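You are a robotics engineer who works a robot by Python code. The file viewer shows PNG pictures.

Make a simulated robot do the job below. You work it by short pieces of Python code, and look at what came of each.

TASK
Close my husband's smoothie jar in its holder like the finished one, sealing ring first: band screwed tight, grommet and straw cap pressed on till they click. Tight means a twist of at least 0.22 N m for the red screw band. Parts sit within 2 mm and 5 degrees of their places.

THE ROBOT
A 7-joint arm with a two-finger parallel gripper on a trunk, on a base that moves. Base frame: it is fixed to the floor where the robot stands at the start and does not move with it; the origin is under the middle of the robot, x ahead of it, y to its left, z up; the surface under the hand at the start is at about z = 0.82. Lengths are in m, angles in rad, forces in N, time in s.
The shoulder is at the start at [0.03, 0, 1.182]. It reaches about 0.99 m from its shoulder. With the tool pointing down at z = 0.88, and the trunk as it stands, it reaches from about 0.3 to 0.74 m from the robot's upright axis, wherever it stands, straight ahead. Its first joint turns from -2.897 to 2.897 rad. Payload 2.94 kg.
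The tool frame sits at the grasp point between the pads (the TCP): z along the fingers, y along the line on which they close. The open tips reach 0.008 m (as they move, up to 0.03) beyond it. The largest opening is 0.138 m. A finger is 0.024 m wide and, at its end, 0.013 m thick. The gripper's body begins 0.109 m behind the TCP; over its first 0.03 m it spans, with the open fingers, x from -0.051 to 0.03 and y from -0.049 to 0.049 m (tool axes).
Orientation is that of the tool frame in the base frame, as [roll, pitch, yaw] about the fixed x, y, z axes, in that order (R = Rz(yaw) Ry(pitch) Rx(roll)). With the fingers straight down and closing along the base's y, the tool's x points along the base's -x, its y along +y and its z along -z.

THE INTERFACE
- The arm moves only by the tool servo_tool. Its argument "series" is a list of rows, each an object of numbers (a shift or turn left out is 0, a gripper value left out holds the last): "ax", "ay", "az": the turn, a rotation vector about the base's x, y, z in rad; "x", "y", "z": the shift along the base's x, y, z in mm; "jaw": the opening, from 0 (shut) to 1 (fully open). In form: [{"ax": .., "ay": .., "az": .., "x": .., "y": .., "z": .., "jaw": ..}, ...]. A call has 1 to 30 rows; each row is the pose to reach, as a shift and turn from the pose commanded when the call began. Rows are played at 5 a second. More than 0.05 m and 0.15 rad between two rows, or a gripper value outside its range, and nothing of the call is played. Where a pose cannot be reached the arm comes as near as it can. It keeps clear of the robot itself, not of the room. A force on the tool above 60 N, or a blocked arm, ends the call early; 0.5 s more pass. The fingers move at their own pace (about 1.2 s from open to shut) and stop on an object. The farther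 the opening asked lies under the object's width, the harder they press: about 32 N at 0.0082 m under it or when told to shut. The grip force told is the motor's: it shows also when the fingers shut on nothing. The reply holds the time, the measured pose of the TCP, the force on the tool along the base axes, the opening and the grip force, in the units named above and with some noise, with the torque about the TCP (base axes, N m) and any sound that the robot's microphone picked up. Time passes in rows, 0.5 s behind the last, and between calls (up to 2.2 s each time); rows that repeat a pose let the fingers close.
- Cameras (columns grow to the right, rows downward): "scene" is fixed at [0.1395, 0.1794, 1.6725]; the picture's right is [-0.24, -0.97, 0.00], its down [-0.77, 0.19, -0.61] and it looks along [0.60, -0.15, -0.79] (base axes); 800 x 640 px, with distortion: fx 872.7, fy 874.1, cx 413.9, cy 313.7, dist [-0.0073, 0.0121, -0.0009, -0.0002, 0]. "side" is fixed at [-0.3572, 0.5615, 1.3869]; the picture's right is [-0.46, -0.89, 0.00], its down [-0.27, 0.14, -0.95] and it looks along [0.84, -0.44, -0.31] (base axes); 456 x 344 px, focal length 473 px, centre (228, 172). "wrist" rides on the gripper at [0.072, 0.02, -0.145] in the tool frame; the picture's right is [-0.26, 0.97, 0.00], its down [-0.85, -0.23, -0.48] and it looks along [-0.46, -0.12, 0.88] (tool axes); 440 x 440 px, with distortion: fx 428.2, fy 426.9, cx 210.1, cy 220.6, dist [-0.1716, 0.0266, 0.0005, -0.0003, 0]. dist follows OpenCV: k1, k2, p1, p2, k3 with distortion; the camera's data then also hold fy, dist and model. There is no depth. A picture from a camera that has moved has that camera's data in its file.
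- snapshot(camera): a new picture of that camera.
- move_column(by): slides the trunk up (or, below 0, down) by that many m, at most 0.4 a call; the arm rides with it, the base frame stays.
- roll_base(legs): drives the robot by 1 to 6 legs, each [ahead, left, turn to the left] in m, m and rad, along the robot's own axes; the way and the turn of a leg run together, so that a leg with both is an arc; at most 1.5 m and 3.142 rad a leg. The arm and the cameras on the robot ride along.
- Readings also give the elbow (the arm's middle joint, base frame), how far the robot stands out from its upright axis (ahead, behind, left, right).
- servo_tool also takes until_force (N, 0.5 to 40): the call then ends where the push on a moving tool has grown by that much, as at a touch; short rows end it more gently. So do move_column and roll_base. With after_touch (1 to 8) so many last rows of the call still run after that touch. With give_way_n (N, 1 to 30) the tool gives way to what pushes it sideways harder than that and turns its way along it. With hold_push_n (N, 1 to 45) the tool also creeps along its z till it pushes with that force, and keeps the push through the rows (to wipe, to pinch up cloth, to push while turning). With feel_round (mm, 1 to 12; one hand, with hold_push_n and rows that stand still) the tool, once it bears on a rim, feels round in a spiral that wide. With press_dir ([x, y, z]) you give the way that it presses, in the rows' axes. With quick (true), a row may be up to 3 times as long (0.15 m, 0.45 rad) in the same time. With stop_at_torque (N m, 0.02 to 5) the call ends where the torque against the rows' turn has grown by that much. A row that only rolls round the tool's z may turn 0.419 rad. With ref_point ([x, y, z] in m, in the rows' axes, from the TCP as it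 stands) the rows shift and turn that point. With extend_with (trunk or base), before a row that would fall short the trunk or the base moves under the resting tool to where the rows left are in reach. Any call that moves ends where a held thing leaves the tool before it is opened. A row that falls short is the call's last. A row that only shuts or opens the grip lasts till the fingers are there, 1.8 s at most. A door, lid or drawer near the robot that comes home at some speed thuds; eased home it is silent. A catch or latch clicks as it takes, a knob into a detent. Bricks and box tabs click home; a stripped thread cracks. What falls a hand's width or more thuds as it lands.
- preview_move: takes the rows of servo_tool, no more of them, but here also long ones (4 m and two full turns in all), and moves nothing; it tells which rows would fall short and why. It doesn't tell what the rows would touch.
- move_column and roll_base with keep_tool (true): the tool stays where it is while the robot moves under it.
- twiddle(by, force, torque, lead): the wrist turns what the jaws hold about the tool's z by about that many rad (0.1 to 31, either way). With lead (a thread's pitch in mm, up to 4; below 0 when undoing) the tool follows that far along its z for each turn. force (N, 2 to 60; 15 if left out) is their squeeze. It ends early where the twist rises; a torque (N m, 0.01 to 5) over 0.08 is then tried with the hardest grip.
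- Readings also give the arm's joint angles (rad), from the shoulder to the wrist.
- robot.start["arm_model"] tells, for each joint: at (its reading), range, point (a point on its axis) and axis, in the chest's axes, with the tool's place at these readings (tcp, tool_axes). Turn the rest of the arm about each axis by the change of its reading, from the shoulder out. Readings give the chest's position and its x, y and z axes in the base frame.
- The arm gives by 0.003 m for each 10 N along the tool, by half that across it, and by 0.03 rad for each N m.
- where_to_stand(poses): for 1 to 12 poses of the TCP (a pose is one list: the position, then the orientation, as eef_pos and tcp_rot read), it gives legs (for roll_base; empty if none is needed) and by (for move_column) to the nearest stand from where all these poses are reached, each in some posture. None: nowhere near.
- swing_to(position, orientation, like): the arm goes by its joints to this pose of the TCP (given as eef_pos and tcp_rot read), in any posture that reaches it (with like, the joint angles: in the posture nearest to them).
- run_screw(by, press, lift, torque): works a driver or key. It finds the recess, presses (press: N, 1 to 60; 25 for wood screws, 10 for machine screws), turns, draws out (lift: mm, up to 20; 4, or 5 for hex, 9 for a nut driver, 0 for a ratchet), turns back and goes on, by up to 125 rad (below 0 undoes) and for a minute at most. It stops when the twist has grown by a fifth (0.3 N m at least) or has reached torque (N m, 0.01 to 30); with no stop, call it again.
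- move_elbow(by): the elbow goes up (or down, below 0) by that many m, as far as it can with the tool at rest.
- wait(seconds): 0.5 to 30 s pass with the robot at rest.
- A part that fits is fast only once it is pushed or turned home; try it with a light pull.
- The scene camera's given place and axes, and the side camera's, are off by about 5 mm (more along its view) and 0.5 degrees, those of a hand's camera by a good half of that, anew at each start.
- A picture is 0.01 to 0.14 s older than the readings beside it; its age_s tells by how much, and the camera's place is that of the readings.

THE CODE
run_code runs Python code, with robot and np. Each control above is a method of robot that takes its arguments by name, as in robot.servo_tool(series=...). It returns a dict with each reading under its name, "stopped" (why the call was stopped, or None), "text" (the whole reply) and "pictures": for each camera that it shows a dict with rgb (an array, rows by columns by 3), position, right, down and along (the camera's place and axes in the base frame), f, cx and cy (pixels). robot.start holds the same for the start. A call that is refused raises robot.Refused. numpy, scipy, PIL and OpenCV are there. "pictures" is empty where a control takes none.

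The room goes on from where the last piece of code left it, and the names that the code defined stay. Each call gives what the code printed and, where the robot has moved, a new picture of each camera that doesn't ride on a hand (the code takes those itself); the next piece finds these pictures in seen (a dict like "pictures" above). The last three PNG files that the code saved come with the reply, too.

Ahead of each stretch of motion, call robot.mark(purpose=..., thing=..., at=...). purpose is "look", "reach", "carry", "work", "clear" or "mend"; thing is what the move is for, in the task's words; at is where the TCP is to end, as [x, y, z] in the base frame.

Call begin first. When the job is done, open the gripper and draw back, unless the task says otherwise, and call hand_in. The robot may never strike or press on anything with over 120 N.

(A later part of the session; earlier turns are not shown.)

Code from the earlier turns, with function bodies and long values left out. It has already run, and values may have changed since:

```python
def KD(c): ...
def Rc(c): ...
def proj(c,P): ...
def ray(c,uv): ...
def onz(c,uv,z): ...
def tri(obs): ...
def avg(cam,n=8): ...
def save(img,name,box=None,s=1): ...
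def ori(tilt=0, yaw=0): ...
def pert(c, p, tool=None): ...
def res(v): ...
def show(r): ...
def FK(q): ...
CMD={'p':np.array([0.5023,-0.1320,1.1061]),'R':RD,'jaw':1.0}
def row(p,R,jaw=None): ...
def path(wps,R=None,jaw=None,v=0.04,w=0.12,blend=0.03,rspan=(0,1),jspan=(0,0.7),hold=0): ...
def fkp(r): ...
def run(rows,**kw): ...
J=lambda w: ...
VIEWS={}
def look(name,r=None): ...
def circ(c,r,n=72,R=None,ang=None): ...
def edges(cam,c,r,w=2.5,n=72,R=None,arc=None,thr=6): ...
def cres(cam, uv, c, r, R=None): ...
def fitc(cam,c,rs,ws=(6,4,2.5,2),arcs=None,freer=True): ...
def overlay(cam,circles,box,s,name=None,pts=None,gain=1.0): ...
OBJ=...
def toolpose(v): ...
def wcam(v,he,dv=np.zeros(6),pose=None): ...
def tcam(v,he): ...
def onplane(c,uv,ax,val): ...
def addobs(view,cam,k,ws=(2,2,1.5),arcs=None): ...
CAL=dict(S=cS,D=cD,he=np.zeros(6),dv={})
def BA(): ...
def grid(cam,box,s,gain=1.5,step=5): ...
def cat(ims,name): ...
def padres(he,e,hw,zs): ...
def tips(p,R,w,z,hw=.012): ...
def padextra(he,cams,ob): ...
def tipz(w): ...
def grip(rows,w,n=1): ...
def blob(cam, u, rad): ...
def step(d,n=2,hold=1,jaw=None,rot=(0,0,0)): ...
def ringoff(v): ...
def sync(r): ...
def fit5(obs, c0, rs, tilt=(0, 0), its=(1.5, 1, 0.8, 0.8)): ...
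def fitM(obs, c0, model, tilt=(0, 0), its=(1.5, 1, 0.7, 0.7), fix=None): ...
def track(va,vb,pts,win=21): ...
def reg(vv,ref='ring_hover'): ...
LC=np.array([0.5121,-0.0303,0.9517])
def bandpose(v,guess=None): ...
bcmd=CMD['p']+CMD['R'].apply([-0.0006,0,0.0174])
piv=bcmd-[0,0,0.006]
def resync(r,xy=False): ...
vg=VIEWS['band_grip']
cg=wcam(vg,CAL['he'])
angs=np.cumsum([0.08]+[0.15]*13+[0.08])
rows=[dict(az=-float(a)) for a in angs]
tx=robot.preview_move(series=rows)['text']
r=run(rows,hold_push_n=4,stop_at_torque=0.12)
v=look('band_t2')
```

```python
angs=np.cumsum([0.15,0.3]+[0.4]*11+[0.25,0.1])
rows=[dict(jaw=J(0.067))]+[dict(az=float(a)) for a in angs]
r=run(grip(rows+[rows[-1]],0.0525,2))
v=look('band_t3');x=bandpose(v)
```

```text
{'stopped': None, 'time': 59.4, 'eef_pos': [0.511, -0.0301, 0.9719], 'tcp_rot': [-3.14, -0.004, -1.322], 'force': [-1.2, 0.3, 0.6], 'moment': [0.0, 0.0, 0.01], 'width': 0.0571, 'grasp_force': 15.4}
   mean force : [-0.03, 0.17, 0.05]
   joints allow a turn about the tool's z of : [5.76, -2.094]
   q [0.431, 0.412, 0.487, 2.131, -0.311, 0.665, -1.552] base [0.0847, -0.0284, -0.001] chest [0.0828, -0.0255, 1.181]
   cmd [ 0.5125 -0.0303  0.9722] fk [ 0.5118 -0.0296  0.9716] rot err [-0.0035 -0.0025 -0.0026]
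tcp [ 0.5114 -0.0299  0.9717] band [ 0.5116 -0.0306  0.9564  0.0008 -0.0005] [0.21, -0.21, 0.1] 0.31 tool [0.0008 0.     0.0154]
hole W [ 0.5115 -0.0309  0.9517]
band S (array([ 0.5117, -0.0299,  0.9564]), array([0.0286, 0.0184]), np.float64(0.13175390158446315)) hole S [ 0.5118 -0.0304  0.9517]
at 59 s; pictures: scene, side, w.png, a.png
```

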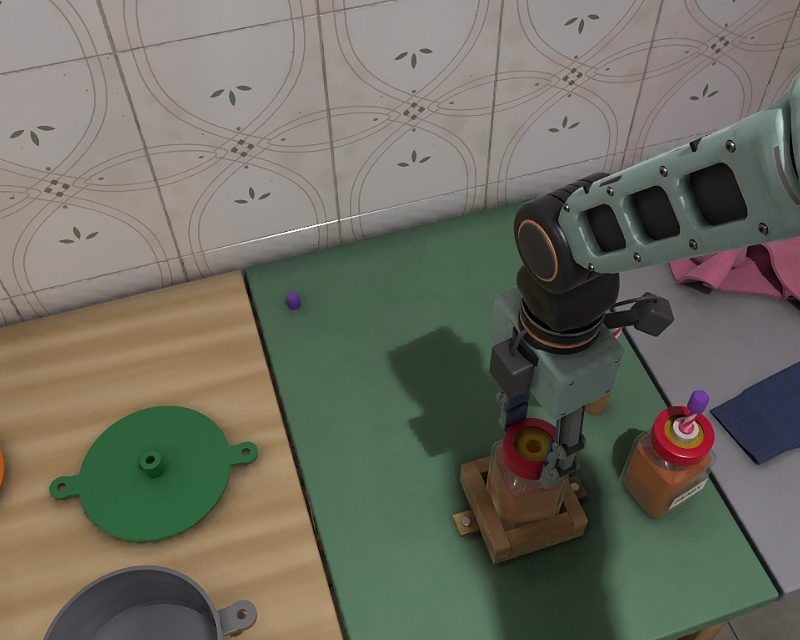

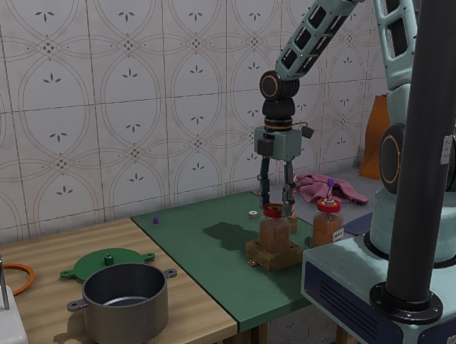

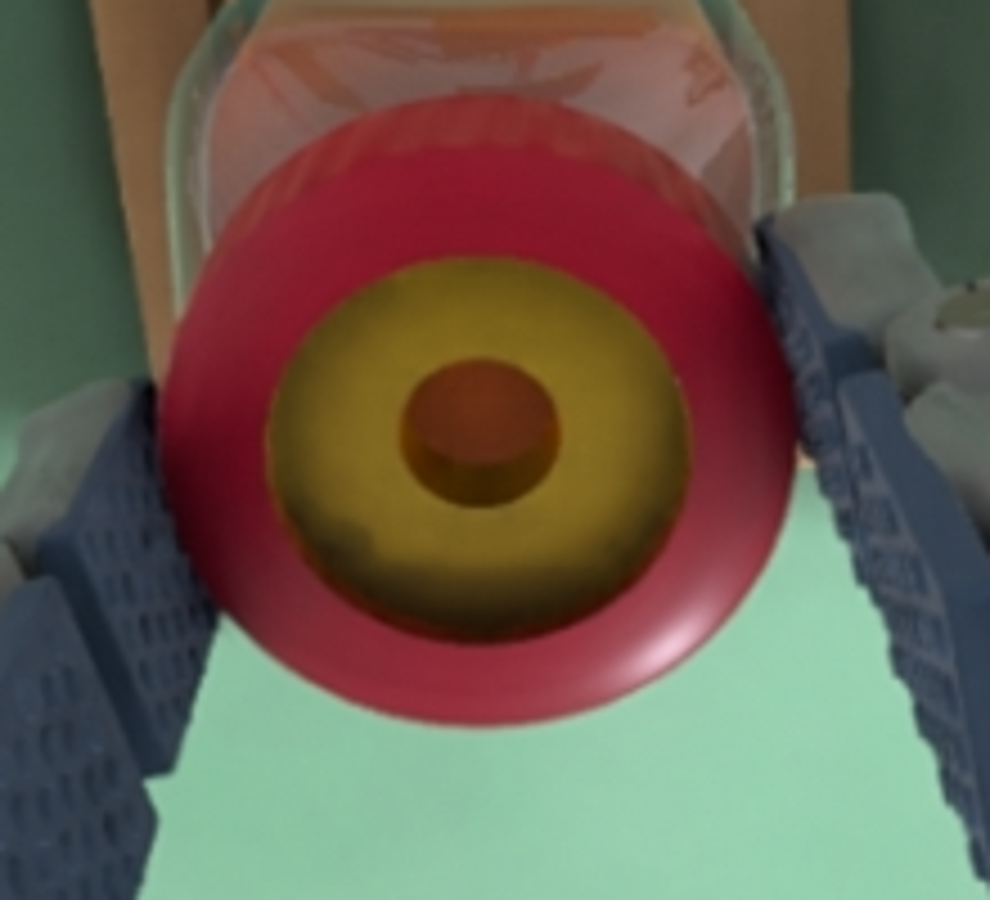

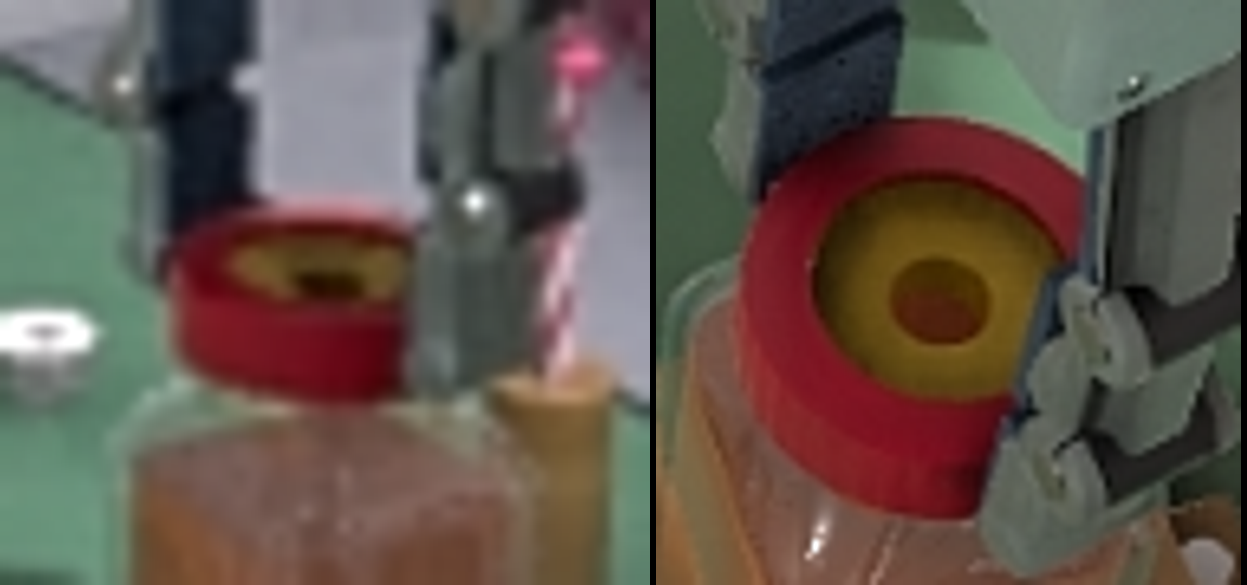

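```python
BT=np.array([0.0008,0,0.0154])
angs=np.cumsum([0.06]+[0.12]*9+[0.1]*20)
rows=[dict(az=-float(a)) for a in angs]
r=run(rows,hold_push_n=3,stop_at_torque=0.12,ref_point=[0.0001,-0.0005,0.0]);resync(r)
v=look('band_t4');x=bandpose(v)
```

```text
{'stopped': None, 'time': 65.8, 'eef_pos': [0.5101, -0.03, 0.9697], 'tcp_rot': [3.14, 0.0, 1.824], 'force': [0.0, -0.4, 2.1], 'moment': [-0.02, -0.04, 0.08], 'width': 0.0571, 'grasp_force': 16.0}
   joints allow a turn about the tool's z of : [2.618, -5.236]
   q [-0.197, 0.387, -0.241, 2.131, 0.15, 0.641, 1.168] base [0.0847, -0.0284, -0.001] chest [0.0827, -0.0255, 1.181]
   cmd [ 0.5125 -0.0303  0.9722] fk [ 0.5114 -0.031   0.9692] rot err [ 0.0004 -0.0015  0.0003]
tcp [ 0.5107 -0.0305  0.9694] band [ 0.5106 -0.0299  0.9537 -0.0022  0.0028] [-0.1, 0.01, 0.01] 0.21 tool [0.0006 0.0001 0.0157]
hole W [ 0.5105 -0.0301  0.9517]
band S (array([ 0.5121, -0.03  ,  0.9537]), array([0.0285, 0.0186]), np.float64(0.09831205641717917)) hole S [ 0.5118 -0.0304  0.9517]
at 66 s; pictures: scene, side, w.png, a.png
```

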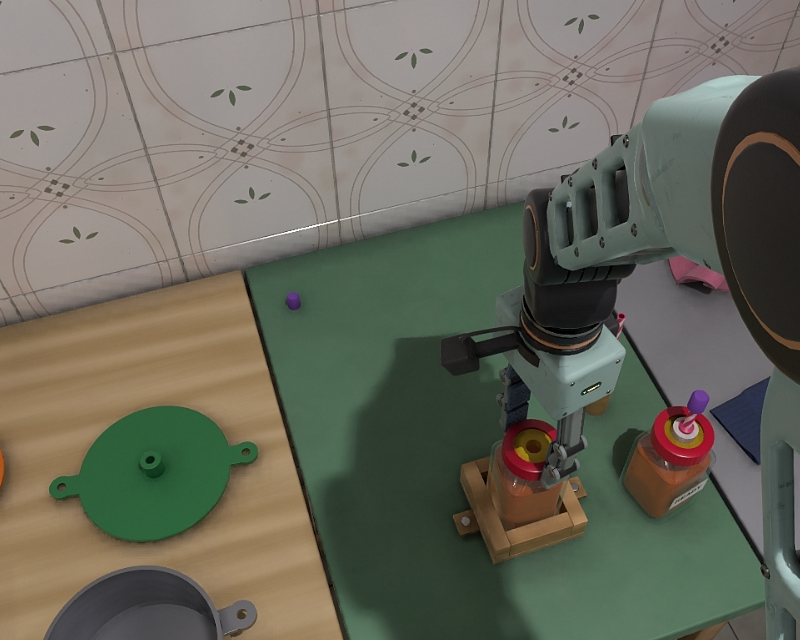

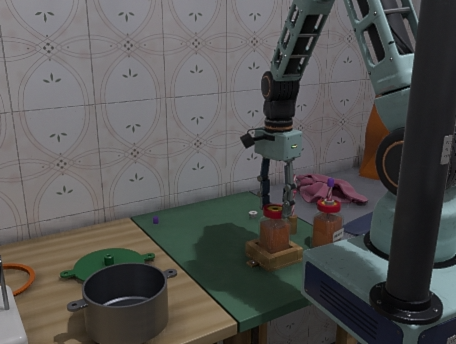

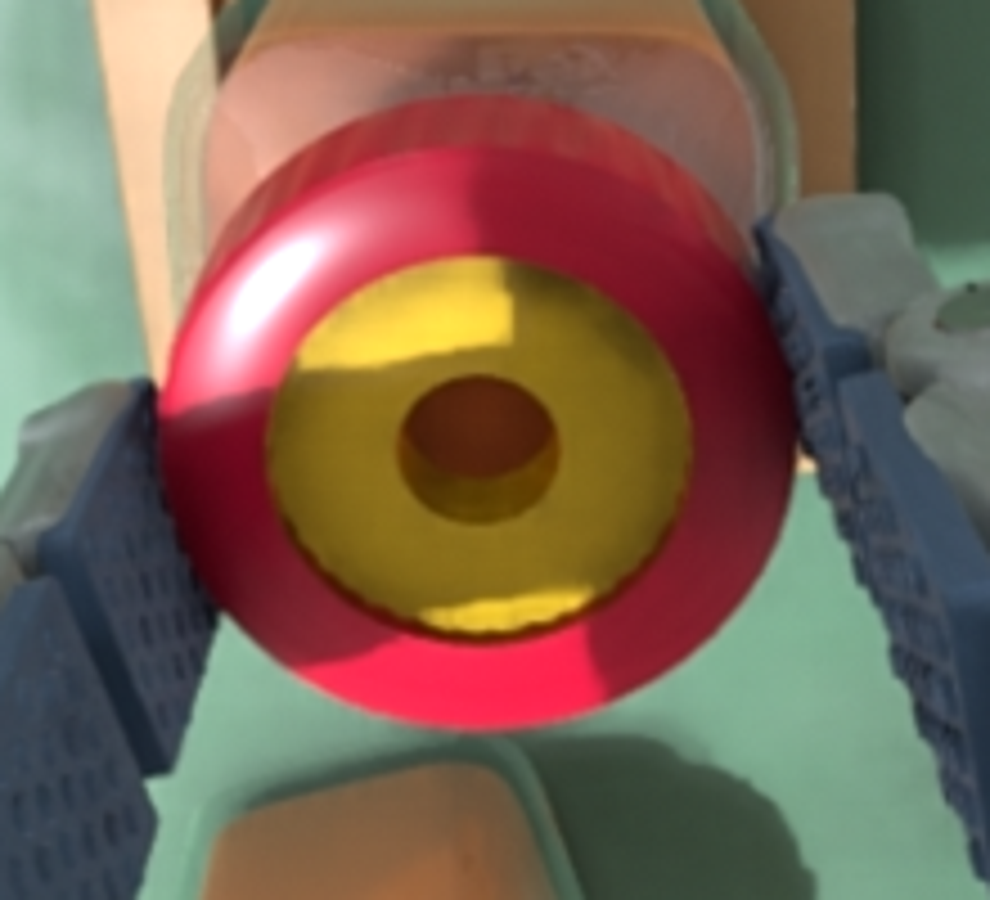

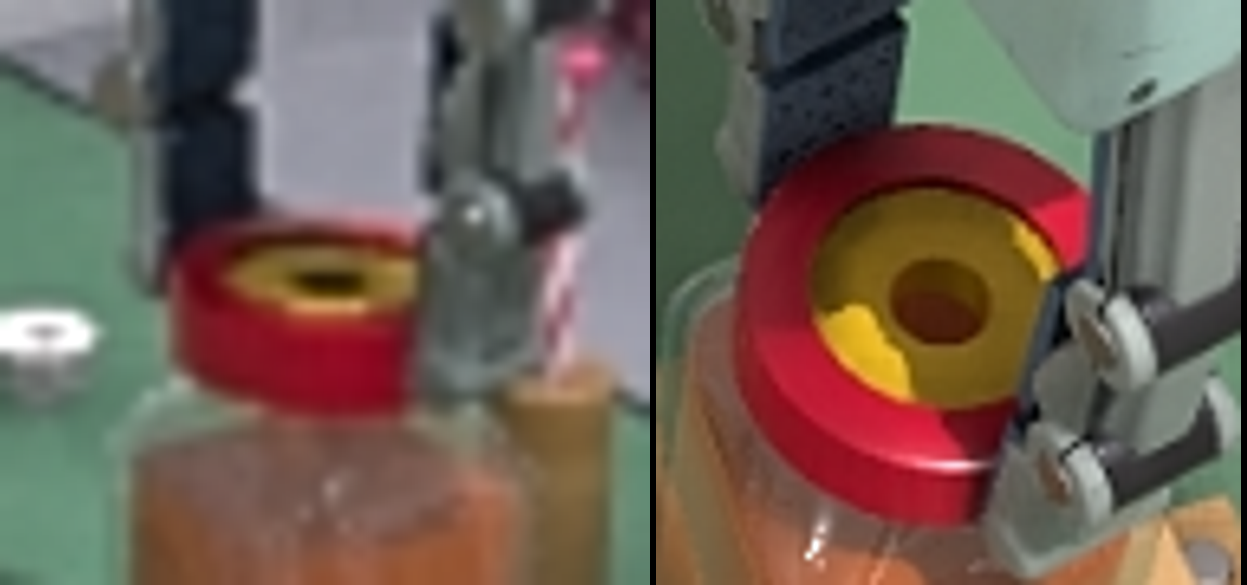

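```python
angs=np.cumsum([0.035]*26)
rows=[dict(az=-float(a)) for a in angs]
r=run(rows,hold_push_n=3,stop_at_torque=0.23);resync(r)
v=look('band_t5');x=bandpose(v)
```

```text
{'stopped': 'stopped in row 6: the torque grew by the amount asked; the commanded pose is now the measured one', 'time': 68.2, 'eef_pos': [0.5101, -0.0296, 0.9695], 'tcp_rot': [3.14, -0.002, 1.641], 'force': [0.9, 1.2, -1.2], 'moment': [0.02, -0.01, -0.05], 'width': 0.057, 'grasp_force': 15.0}
   joints allow a turn about the tool's z of : [2.443, -5.411]
   stopped in row 6 : the torque grew by the amount asked; the commanded pose is now the measured one
   q [-0.232, 0.389, -0.281, 2.133, 0.182, 0.641, 1.325] base [0.0847, -0.0285, -0.001] chest [0.0829, -0.0255, 1.181]
   cmd [ 0.5125 -0.0303  0.9682] fk [ 0.5116 -0.0299  0.9693] rot err [ 0.0015 -0.0022  0.7273]
tcp [ 0.5108 -0.0298  0.9694] band [ 0.5109 -0.0295  0.9535  0.0013  0.0051] [-0.04, 0.19, 0.09] 0.29 tool [0.0002 0.     0.0159]
hole W [ 0.5108 -0.0296  0.9517]
band S (array([ 0.5122, -0.0302,  0.9535]), array([0.0285, 0.0188]), np.float64(0.13924443204261433)) hole S [ 0.5119 -0.0303  0.9517]
at 68 s; pictures: scene, side, w.png, a.png
```

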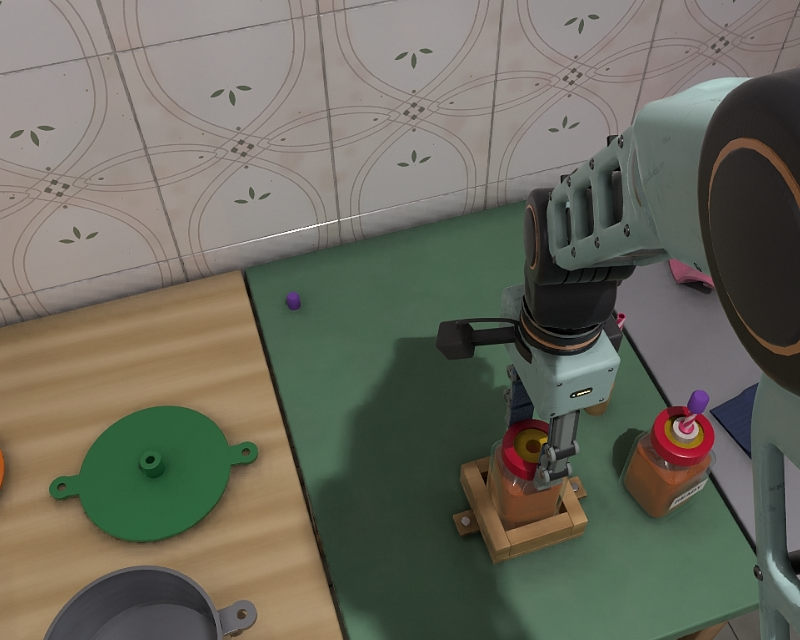

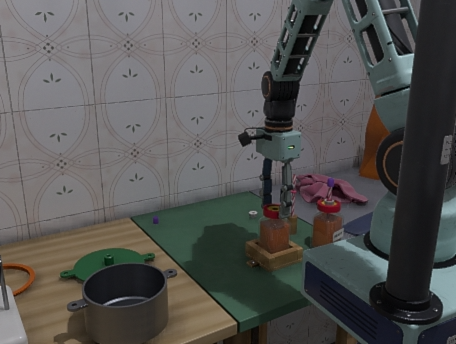

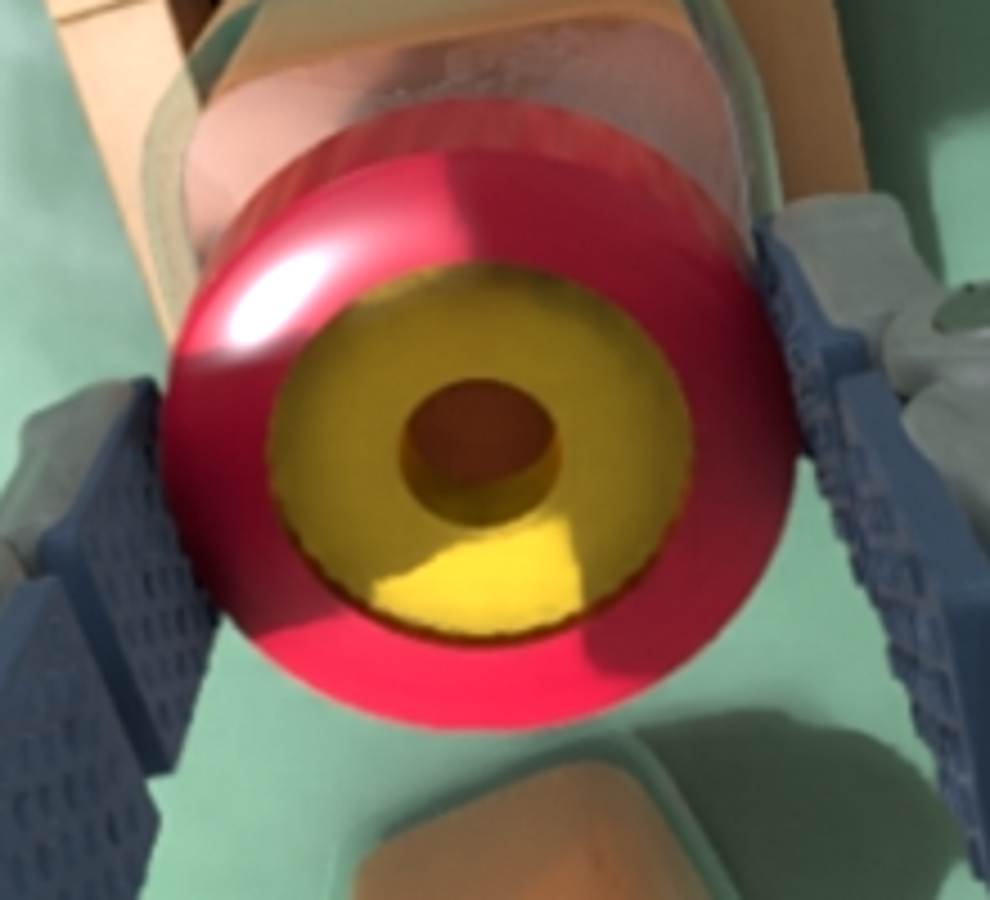

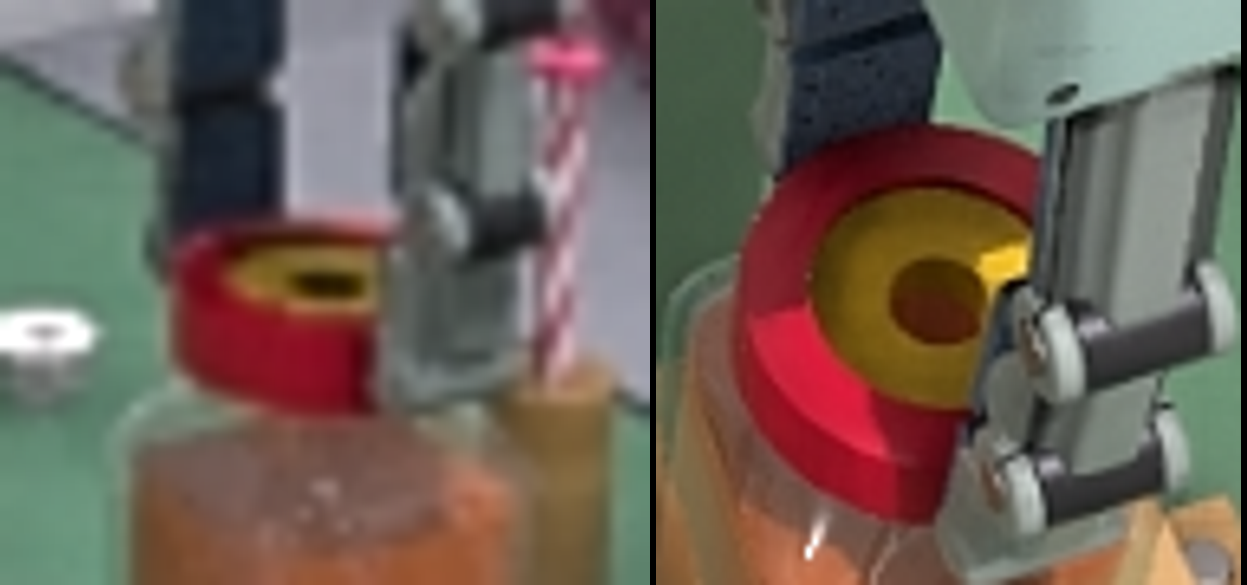

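```python
CMD['p']=np.array([0.5118,-0.0302,0.9691])
rows=[dict(az=-a,z=-0.5) for a in(0.01,0.02,0.028,0.036)]
r=run(rows,stop_at_torque=0.42);print(r['text'])
if r['stopped']: resync(r)
```

```text
{'stopped': None, 'time': 69.4, 'eef_pos': [0.5101, -0.0296, 0.9695], 'tcp_rot': [3.141, -0.003, 1.622], 'force': [-0.4, -0.3, 3.5], 'moment': [-0.02, 0.03, 0.39], 'width': 0.057, 'grasp_force': 14.5}
   joints allow a turn about the tool's z of : [2.443, -5.411]
   q [-0.236, 0.389, -0.286, 2.133, 0.183, 0.641, 1.34] base [0.0847, -0.0284, -0.001] chest [0.0827, -0.0256, 1.181]
   cmd [ 0.5118 -0.0302  0.9686] fk [ 0.5115 -0.0305  0.9695] rot err [ 0.003  -0.0005  0.017 ]
time: 69.4
eef_pos: [0.5101, -0.0296, 0.9695]
tcp_rot: [3.141, -0.003, 1.622]
force: [-0.4, -0.3, 3.5]
moment: [-0.02, 0.03, 0.39]
width: 0.057
grasp_force: 14.5
joint angles: [-0.236, 0.389, -0.286, 2.133, 0.183, 0.641, 1.34]
elbow: [0.2769, 0.003, 1.5023]
joints allow a turn about the tool's z of: [2.443, -5.411]
trunk travel left (down, up): [-0.402, 0.052]
robot x, y, heading: [0.0847, -0.0284, -0.001]
stands out: [0.479, 0.283, 0.283, 0.283]
chest position: [0.0827, -0.0256, 1.181]
chest axes: [[1.0, 0.0, 0.0002], [0.0, 1.0, 0.0], [-0.0002, 0.0, 1.0]]
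at 69 s; pictures: scene, side
```

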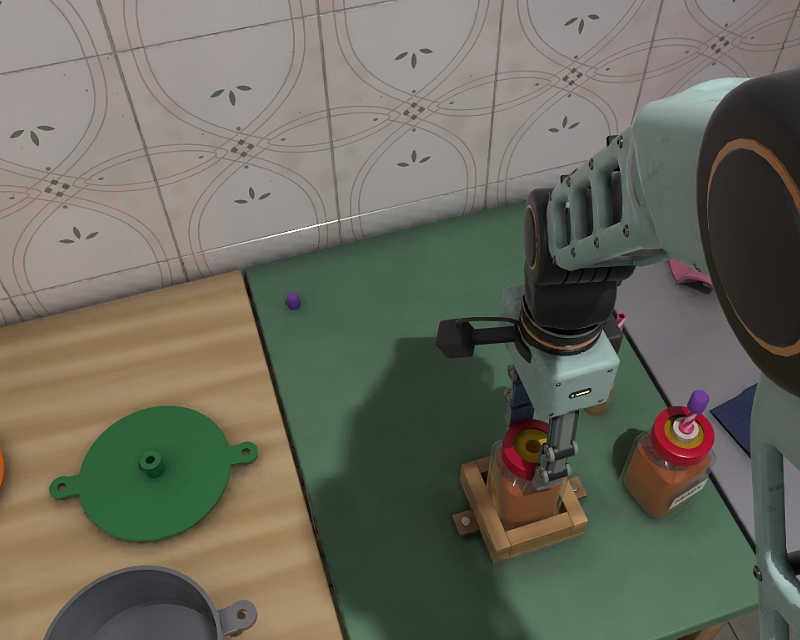

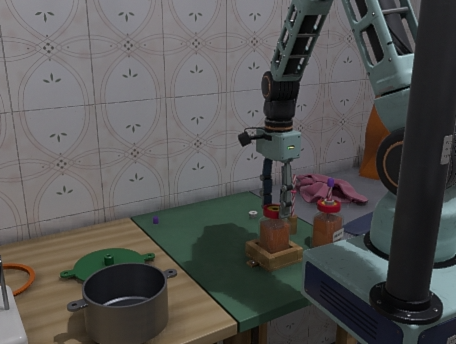

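```python
robot.mark(purpose='clear',thing='red screw band',at=[0.5118,-0.0302,0.97])
r=run([dict(az=0.018,z=0.8,jaw=J(0.056)),dict(az=0.018,z=1,jaw=J(0.068))])
gc=OBJ['grom'][0];RG=ori(0,0)
gG=gc+[0,0,0.025]
robot.mark(purpose='reach',thing='grommet',at=[float(x) for x in gG])
rows=path([CMD['p']+[0,0,0.062],[0.63,-0.035,1.03],[0.735,-0.095,0.97],gG+[0,0,0.06],gG+[0,0,0.022]],R=RG,jaw=J(0.042),blend=0.04,rspan=(0.1,0.85),jspan=(0.15,0.6),hold=2,w=0.135)
tx=robot.preview_move(series=rows)['text'];print(tx,len(rows));assert tx.startswith('every')
r=run(rows)
v=look('grom_pre');c=wcam(v,CAL['he']);print(c['tool'][0])
o=fitc(c,gc,OBJ['grom'][1],ws=(4,2.5,2),arcs=[[(-80,80)],None]);print(o[:3])
cs=pert(v['S'],CAL['S'])
print('hole',fitc(cs,LC,[.0073],ws=(1.5,1.2))[:3],fitc(cs,LC+[0,0,.0027],[.0285,.0187],ws=(1.5,1.2),arcs=[[(-70,70),(130,230)],[(70,290)]])[:3])
overlay(c,[(o[0]-[0,0,.009],.0121),(o[0]-[0,0,.017],.007)],(150,110,270,220),8,'w.png',gain=1.3)
overlay(CAL['cams']['D'],[(gc,.0121),(gc-[0,0,.009],.0121),(gc-[0,0,.017],.007)],(240,203,266,225),30,'a.png',gain=1.3)
fb=OBJ['fband'][0];C=CAL['cams']
for dz in(.004,.005,.006,.007,.008):
    print(dz,[ (fitc(C[n],fb+[0,0,dz],[.0121],ws=(1.5,1.2),arcs=[[(30,100),(-100,-30)]],freer=False)[0]-fb)[:2]*1000 for n in('S','v0','v1')])
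```

```text
{'stopped': None, 'time': 70.1, 'eef_pos': [0.51, -0.0296, 0.9695], 'tcp_rot': [3.14, -0.003, 1.632], 'force': [0.1, 1.5, -0.5], 'moment': [-0.02, 0.01, 0.05], 'width': 0.0683, 'grasp_force': 0.0}
   joints allow a turn about the tool's z of : [2.443, -5.411]
   q [-0.236, 0.389, -0.284, 2.133, 0.183, 0.641, 1.335] base [0.0847, -0.0284, -0.001] chest [0.0829, -0.0255, 1.181]
   cmd [ 0.5118 -0.0302  0.9696] fk [ 0.5117 -0.0295  0.9694] rot err [ 0.0031 -0.0014  0.009 ]
every row is in reach 23
{'stopped': None, 'time': 74.8, 'eef_pos': [0.7439, -0.1125, 0.8851], 'tcp_rot': [-3.139, -0.006, -3.136], 'force': [-0.5, -0.8, -0.4], 'moment': [-0.05, 0.01, 0.0], 'width': 0.0415, 'grasp_force': 0.0}
   mean force : [0.18, -0.29, -0.08]
   joints allow a turn about the tool's z of : [3.491, -3.316]
   q [0.145, 1.065, 0.023, 1.105, -0.026, 0.979, -0.126] base [0.0847, -0.0284, -0.001] chest [0.0829, -0.0255, 1.181]
   cmd [ 0.745  -0.1104  0.8844] fk [ 0.7451 -0.1106  0.8845] rot err [-0.0026  0.006   0.0056]
[ 0.7445 -0.1116  0.8848]
(array([ 0.7429, -0.1106,  0.8374]), array([0.0122, 0.0043]), np.float64(0.10035648748540564))
hole (array([ 0.5119, -0.0303,  0.9517]), array([0.0073]), np.float64(0.09199648547814285)) (array([ 0.5118, -0.0298,  0.9544]), array([0.0284, 0.0187]), np.float64(0.0987527874022753))
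0.004 [array([ 1.1823, -1.3493]), array([ 1.4554, -1.1186]), array([ 0.6126, -0.8828])]
0.005 [array([ 0.6883, -0.8186]), array([ 0.9195, -0.7687]), array([ 0.3535, -0.5935])]
0.006 [array([ 0.1831, -0.3056]), array([ 0.3736, -0.4136]), array([ 0.1054, -0.318 ])]
0.007 [array([-0.3225,  0.2062]), array([-0.1671, -0.0719]), array([-0.1523, -0.0418])]
0.008 [array([-0.8054,  0.7118]), array([-0.6994,  0.2795]), array([-0.4055,  0.2299])]
at 75 s; pictures: scene, side, w.png, a.png
```

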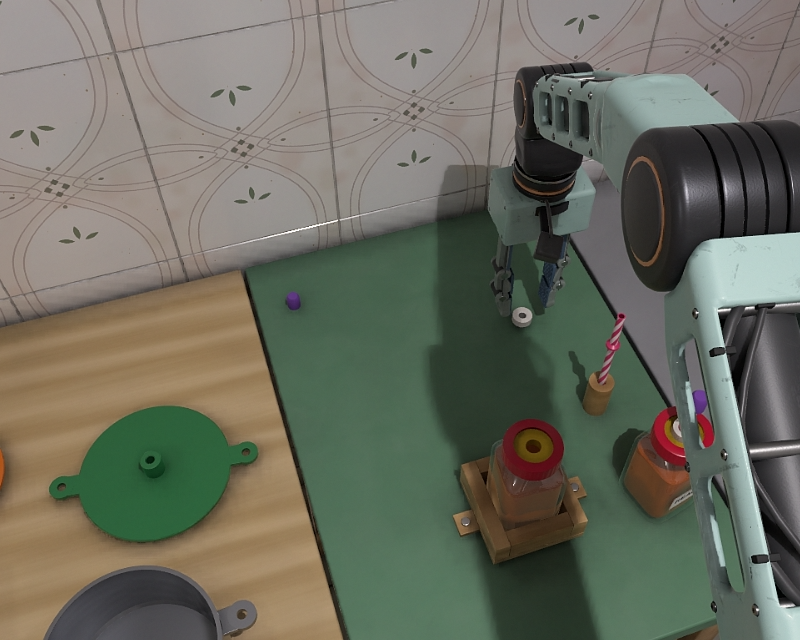

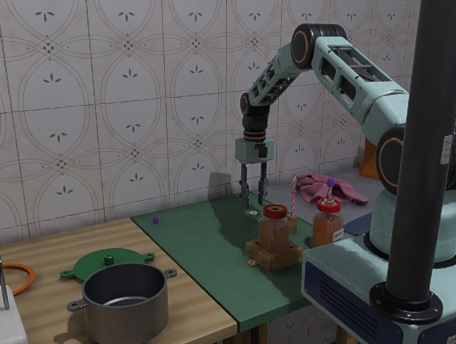

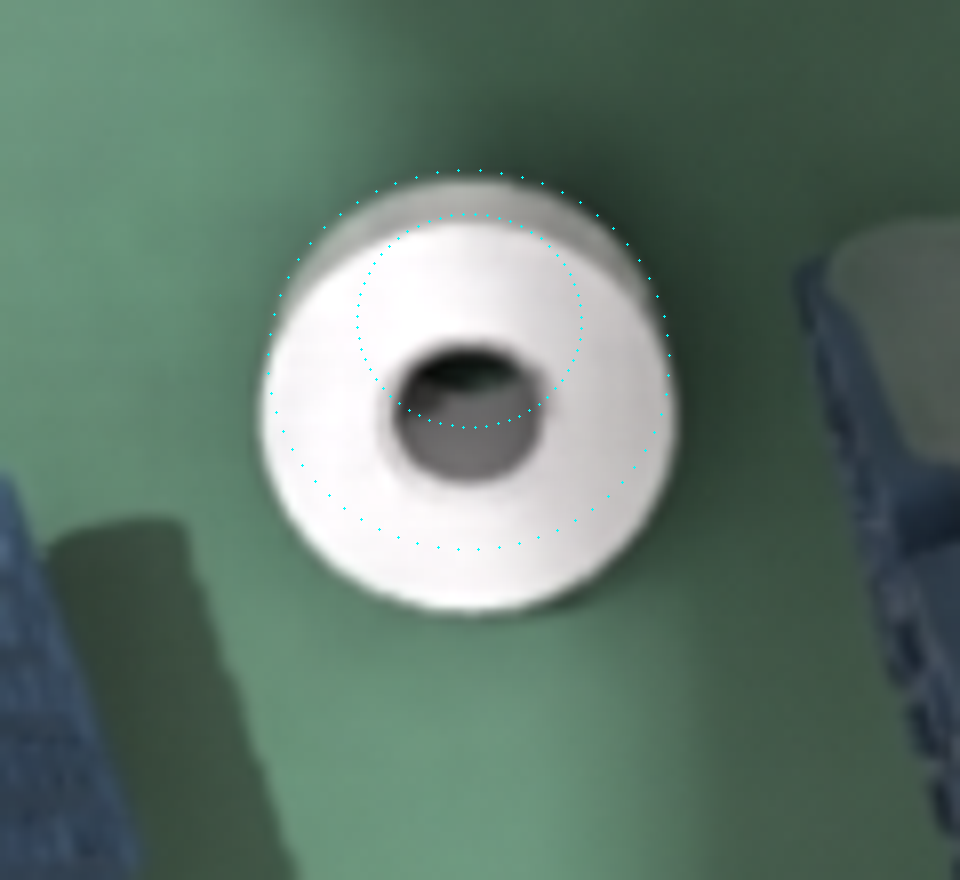

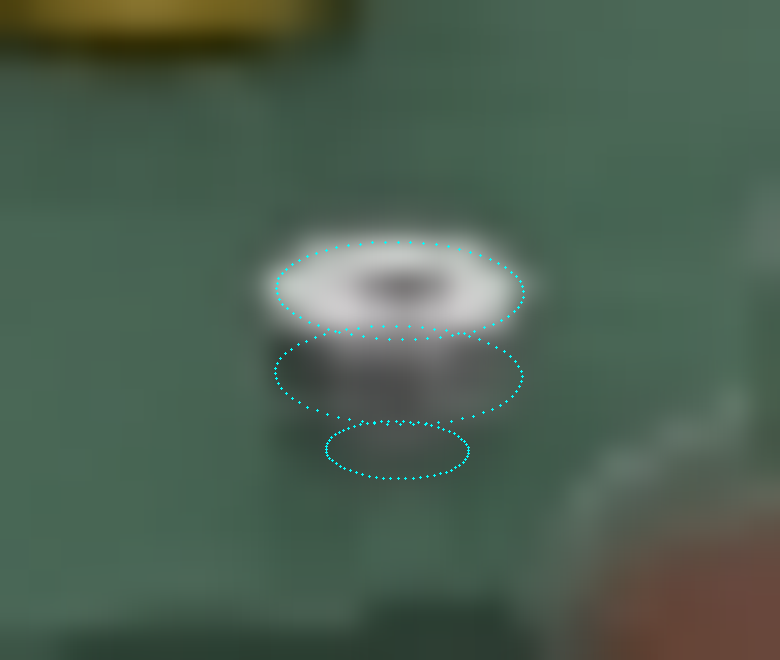

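```python
addobs('grom_pre',c,'grom',ws=(5,3,2),arcs=[None,None])
for n in('lid_pre',): addobs(n,wcam(VIEWS[n],CAL['he']),'lid',ws=(4,2.5,2),arcs=[[(-80,80)],None])
addobs('band_pre',wcam(VIEWS['band_pre'],CAL['he']),'band',ws=(4,2.5,2),arcs=[[(-80,80)],[(70,290)]])
OBJ['hole1']=(np.array([0.5115,-0.0302,0.9517]),[0.0073]);OBJ['hole2']=(np.array([0.5118,-0.0304,0.9517]),[0.0073])
for k,ns in(('hole1',('band_on','band_up')),('hole2',('band_t3','band_t4'))):
    for n in ns: addobs(n,wcam(VIEWS[n],CAL['he']),k,ws=(3,2,1.5))
    addobs('S',pert(VIEWS[ns[-1]]['S'],CAL['S']),k,ws=(1.5,1.2))
BA()
c=CAL['cams']['grom_pre'];p,R=c['tool'];print(p,R.inv().apply(OBJ['grom'][0]-p))
gc=OBJ['grom'][0]
for dz in(.007,.008,.009):
    cc=gc-[0,0,dz];e=edges(c,cc,.0121,2,arc=(140,220),thr=1);print(dz,np.median(cres(c,e,cc,.0121)))
for dz in(.015,.016,.017,.018):
    cc=gc-[0,0,dz];e=edges(c,cc,.0042,2,arc=(-30,30),thr=1);print(dz,np.median(cres(c,e,cc,.0042)))
```

```text
grom_pre grom (array([ 0.743 , -0.1107,  0.8374]), array([0.012 , 0.0043]), np.float64(0.23204864966159883))
lid_pre lid (array([ 0.8566, -0.1457,  0.8309]), array([0.0244, 0.0073]), np.float64(0.05003439369624185))
band_pre band (array([0.8512, 0.027 , 0.8372]), array([0.0285, 0.0185]), np.float64(0.1503464194448238))
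band_on hole1 (array([ 0.5119, -0.0307,  0.9517]), array([0.0073]), np.float64(0.006435777868756377))
band_up hole1 (array([ 0.5114, -0.0305,  0.9517]), array([0.0073]), np.float64(0.09121411915989334))
S hole1 (array([ 0.5115, -0.0302,  0.9517]), array([0.0073]), np.float64(0.08681626562944077))
band_t3 hole2 (array([ 0.5115, -0.0309,  0.9517]), array([0.0073]), np.float64(0.09553767965984432))
band_t4 hole2 (array([ 0.5105, -0.0301,  0.9517]), array([0.0073]), np.float64(0.09412820668768324))
S hole2 (array([ 0.5118, -0.0304,  0.9517]), array([0.0073]), np.float64(0.09217367991613909))
he [ 0.0021  0.0014  0.001  -0.0037 -0.0002  0.0049] sd [0.0013 0.0012 0.001  0.0002 0.0002 0.0012]
S [-0.0012 -0.0046 -0.008  -0.0017 -0.0059 -0.    ] D [ 0.0056 -0.0065 -0.0025  0.0014 -0.0009  0.007 ]
band_on [ 0.      0.      0.     -0.0002  0.0001  0.0001]
band_pre [ 0.0001 -0.0001  0.     -0.0001  0.0003  0.    ]
band_t3 [ 0.      0.     -0.     -0.0001  0.0004  0.0001]
band_t4 [-0.     -0.0001 -0.      0.0008 -0.0003  0.0001]
band_up [-0.     -0.      0.      0.0002 -0.     -0.0001]
grom_pre [ 0.0001 -0.0003 -0.      0.0011  0.0001  0.0004]
lid_pre [-0.0001  0.0002 -0.     -0.0004 -0.0001 -0.0002]
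ring_grip [ 0.0002  0.0004  0.0001 -0.0003  0.     -0.0005]
ring_hover [-0.0008  0.0004 -0.     -0.0006 -0.0003 -0.0002]
ring_pre [ 0.0001 -0.0001 -0.0004  0.     -0.0002  0.0002]
v0 [ 0.0003  0.0001  0.0003 -0.0002 -0.0006  0.0002]
v1 [ 0.0005 -0.0005  0.0001 -0.0003  0.0006 -0.0003]
ring [0.7165 0.0621 0.8311] [0.0244 0.0173]
lid [ 0.8563 -0.1459  0.8305] [0.0245 0.0073]
band [0.8513 0.0273 0.8372] [0.0285 0.0186]
grom [ 0.7442 -0.1105  0.838 ] [0.012  0.0043]
fband [ 0.4937 -0.1779  0.9457] [0.0285 0.0189]
strawtop [ 0.6106 -0.154   0.988 ] []
strawbead [ 0.6106 -0.1539  0.9398] []
screwL [0.5082 0.0317 0.8278] []
screwR [ 0.5159 -0.092   0.8293] []
jar [ 0.5121 -0.0303  0.9462] [0.0245 0.0204]
ringH [ 0.5132 -0.03    0.9608] [0.0246 0.0174]
hole1 [ 0.5114 -0.0304  0.9515] [0.0073]
hole2 [ 0.5113 -0.0305  0.9521] [0.0073]
[ 0.7456 -0.1114  0.8852] [0.001  0.0009 0.0473]
0.007 -0.44999285352622975
0.008 0.05000045350684119
0.009 0.6000043724044807
0.015 0.9000002392074686
0.016 0.19999973904668134
0.017 -0.4499787230757297
0.018 -1.0999884397609772
at 75 s; pictures: none, as the robot has not moved
```

```python
tgt=CMD['p']+R.apply([0.0009,0.0007,0.0475-0.0251])
r=run(grip(path([tgt],jaw=J(0.033),v=0.01,hold=1),0.0205,2))
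v=look('grom_grip');c=wcam(v,CAL['he']);p,R=c['tool'];print(p)
GM=[(0,.012,[[(-70,70),(115,245)]]),(0,.0043,[None]),(-.008,.0121,[(130,230)]),(-.0163,.0042,[(-30,30)])]
o=fitc(c,gc,[.012,.0043],ws=(3,2,1.5));print(o[:3],R.inv().apply(o[0]-p))
x,m,mm=fitM([(c,2)],o[0],GM);print(x,m,mm,R.inv().apply(x[:3]-p))
overlay(c,[],(140,130,280,240),7,'w.png',gain=1.3,pts=proj(c,tips(*c['tool'],r['width'],tipz(r['width']))))
overlay(v['D'],[],(235,195,275,225),22,'a.png',gain=1.6)
```

```text
{'stopped': None, 'time': 76.6, 'eef_pos': [0.744, -0.1096, 0.863], 'tcp_rot': [-3.139, -0.006, -3.136], 'force': [0.3, -0.4, -0.2], 'moment': [-0.03, 0.02, 0.0], 'width': 0.0234, 'grasp_force': 8.0}
   mean force : [-0.08, -0.2, 0.17]
   joints allow a turn about the tool's z of : [3.491, -3.316]
   q [0.143, 1.1, 0.023, 1.105, -0.026, 0.942, -0.122] base [0.0847, -0.0284, -0.001] chest [0.0828, -0.0255, 1.181]
   cmd [ 0.7439 -0.1098  0.862 ] fk [ 0.7445 -0.109   0.8621] rot err [-0.0026  0.006   0.0056]
[ 0.7442 -0.1093  0.8626]
(array([ 0.7441, -0.1092,  0.838 ]), array([0.012 , 0.0044]), np.float64(0.3611580274697529)) [0.0001 0.0001 0.0246]
[ 0.744  -0.1092  0.8383  0.0382 -0.0108] [-0.09, 0.0, -0.01, 0.09] 0.29 [0.0001 0.0001 0.0243]
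at 77 s; pictures: scene, side, w.png, a.png
```

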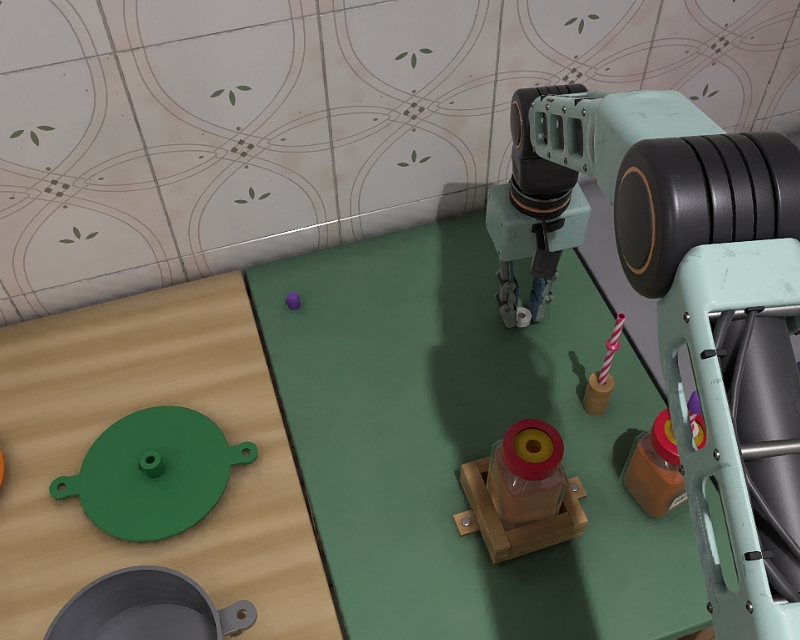

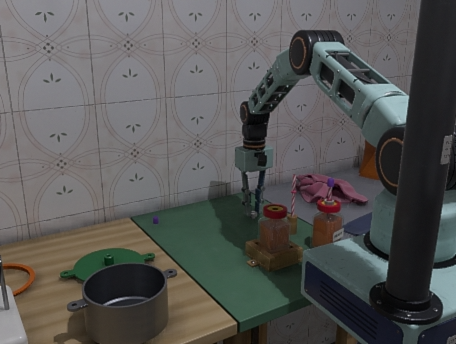

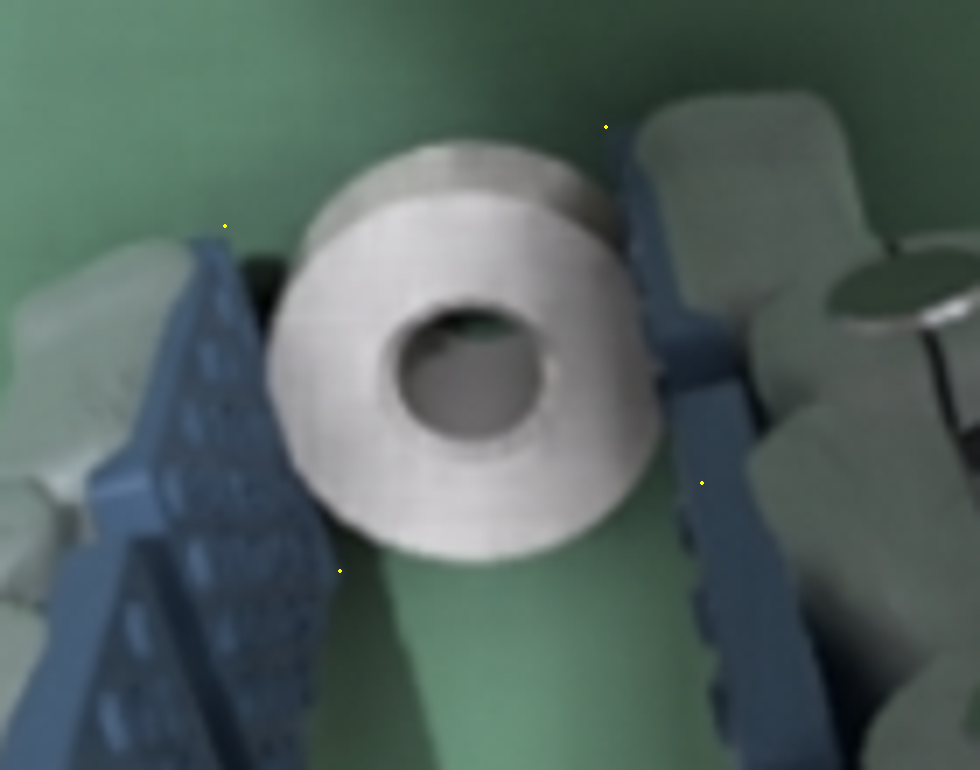

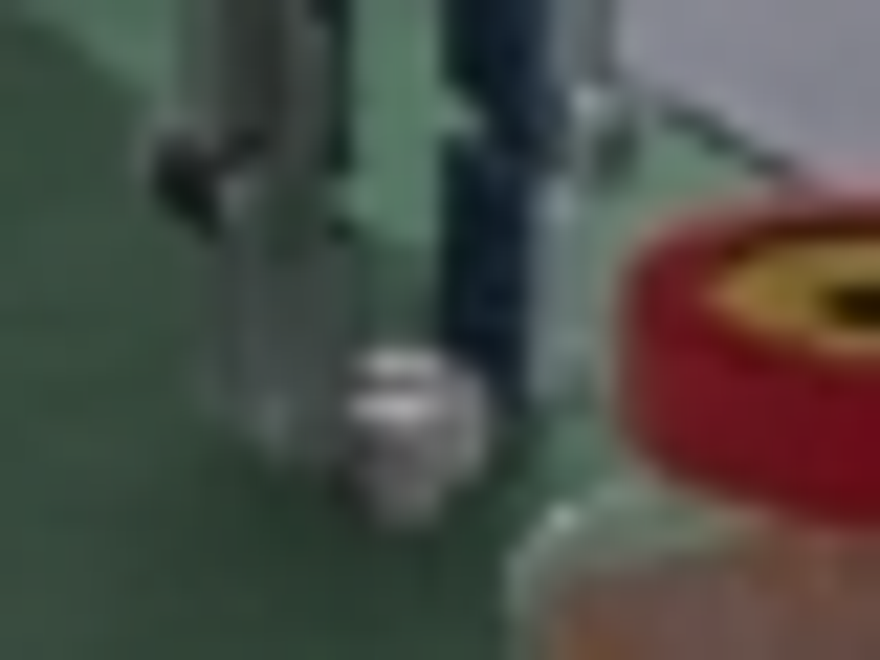

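```python
GT=np.array([0.0,0.0001,0.0248]);HC=np.array([0.5115,-0.0304,0.9518])
hG=HC+[0.0003,0,0.0163+0.011]-RG.apply(GT)
robot.mark(purpose='carry',thing='grommet',at=[0.5118,-0.0304,0.985])
rows=path([CMD['p']+[0,0,0.085],[0.64,-0.055,1.028],hG+[0,0,0.024],hG],v=0.035,blend=0.045,hold=3)
r=run(rows)
v=look('grom_hover')
def grompose(v,hole=True):
    c=wcam(v,CAL['he']);p,R=c['tool'];cs=pert(v['S'],CAL['S'])
    x,m,mm=fitM([(c,2.5)],p+R.apply(GT),GM);print('tcp',p,'grom',x,m,mm,'tool',R.inv().apply(x[:3]-p))
    g=fitc(c,p+R.apply(GT),[.012,.0043],ws=(2.5,1.5),arcs=[[(-70,70),(115,245)],None]);print('grom W',g[:3])
    if hole: print('hole W',fitc(c,HC,[.0073],ws=(2.5,1.5),arcs=[(130,230)],freer=False)[:3])
    print('band W',fitc(c,HC+[0,0,.0027],[.0284,.0187],ws=(3,1.5),arcs=[[(-40,30),(130,230)],[(130,230),(-30,30)]])[:3])
    print('grom S',fitc(cs,g[0],[.012,.0043],ws=(1.5,1.2),arcs=[[(-150,-30)],None],freer=False)[:3])
    print('band S',fitc(cs,HC+[0,0,.0027],[.0284,.0187],ws=(1.5,1.2),arcs=[[(140,290)],[(140,290)]],freer=False)[:3])
    overlay(c,[(HC,.0073)],(120,80,300,260),5.5,'w.png',gain=1.3)
    cat([overlay(v['D'],[],(250,185,300,230),13,gain=1.8),overlay(cs,[],(490,395,580,485),6.5,gain=1.5)],'a.png')
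grompose(v)
print('ref: hole S',fitc(pert(VIEWS['grom_grip']['S'],CAL['S']),HC,[.0073],ws=(1.5,1.2))[0],fitc(pert(VIEWS['grom_grip']['S'],CAL['S']),HC+[0,0,.0027],[.0285,.0187],ws=(1.5,1.2),arcs=[[(-70,70),(130,230)],[(70,290)]])[0])
```

```text
{'stopped': None, 'time': 80.3, 'eef_pos': [0.5119, -0.0303, 1.0051], 'tcp_rot': [-3.139, -0.006, -3.136], 'force': [0.7, -0.4, 0.2], 'moment': [0.0, 0.02, 0.01], 'width': 0.0234, 'grasp_force': 7.9}
   mean force : [-0.04, 0.14, 0.09]
   joints allow a turn about the tool's z of : [4.014, -4.014]
   q [0.044, 0.309, 0.038, 2.105, -0.019, 0.735, 0.002] base [0.0847, -0.0284, -0.001] chest [0.0828, -0.0255, 1.181]
   cmd [ 0.5118 -0.0305  1.0039] fk [ 0.5113 -0.0301  1.003 ] rot err [-0.0026  0.006   0.0056]
tcp [ 0.5116 -0.0302  1.0041] grom [ 0.5112 -0.0302  0.9799  0.0618 -0.0211] [-0.18, 0.05, 0.03, -0.0] 0.29 tool [0.0003 0.0001 0.0242]
grom W (array([ 0.5113, -0.0301,  0.9793]), array([0.0122, 0.0044]), np.float64(0.19699933676581288))
hole W (array([ 0.5127, -0.0306,  0.9518]), array([0.0073]), np.float64(0.3036309112881593))
band W (array([ 0.512 , -0.0303,  0.9545]), array([0.0281, 0.0191]), np.float64(0.21141330655360724))
grom S (array([ 0.5111, -0.0301,  0.9793]), array([0.012 , 0.0043]), np.float64(0.1412021110097853))
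band S (array([ 0.5115, -0.0301,  0.9545]), array([0.0284, 0.0187]), np.float64(0.07657506132051456))
ref: hole S [ 0.5117 -0.0304  0.9518] [ 0.5116 -0.0299  0.9545]
at 80 s; pictures: scene, side, w.png, a.png
```

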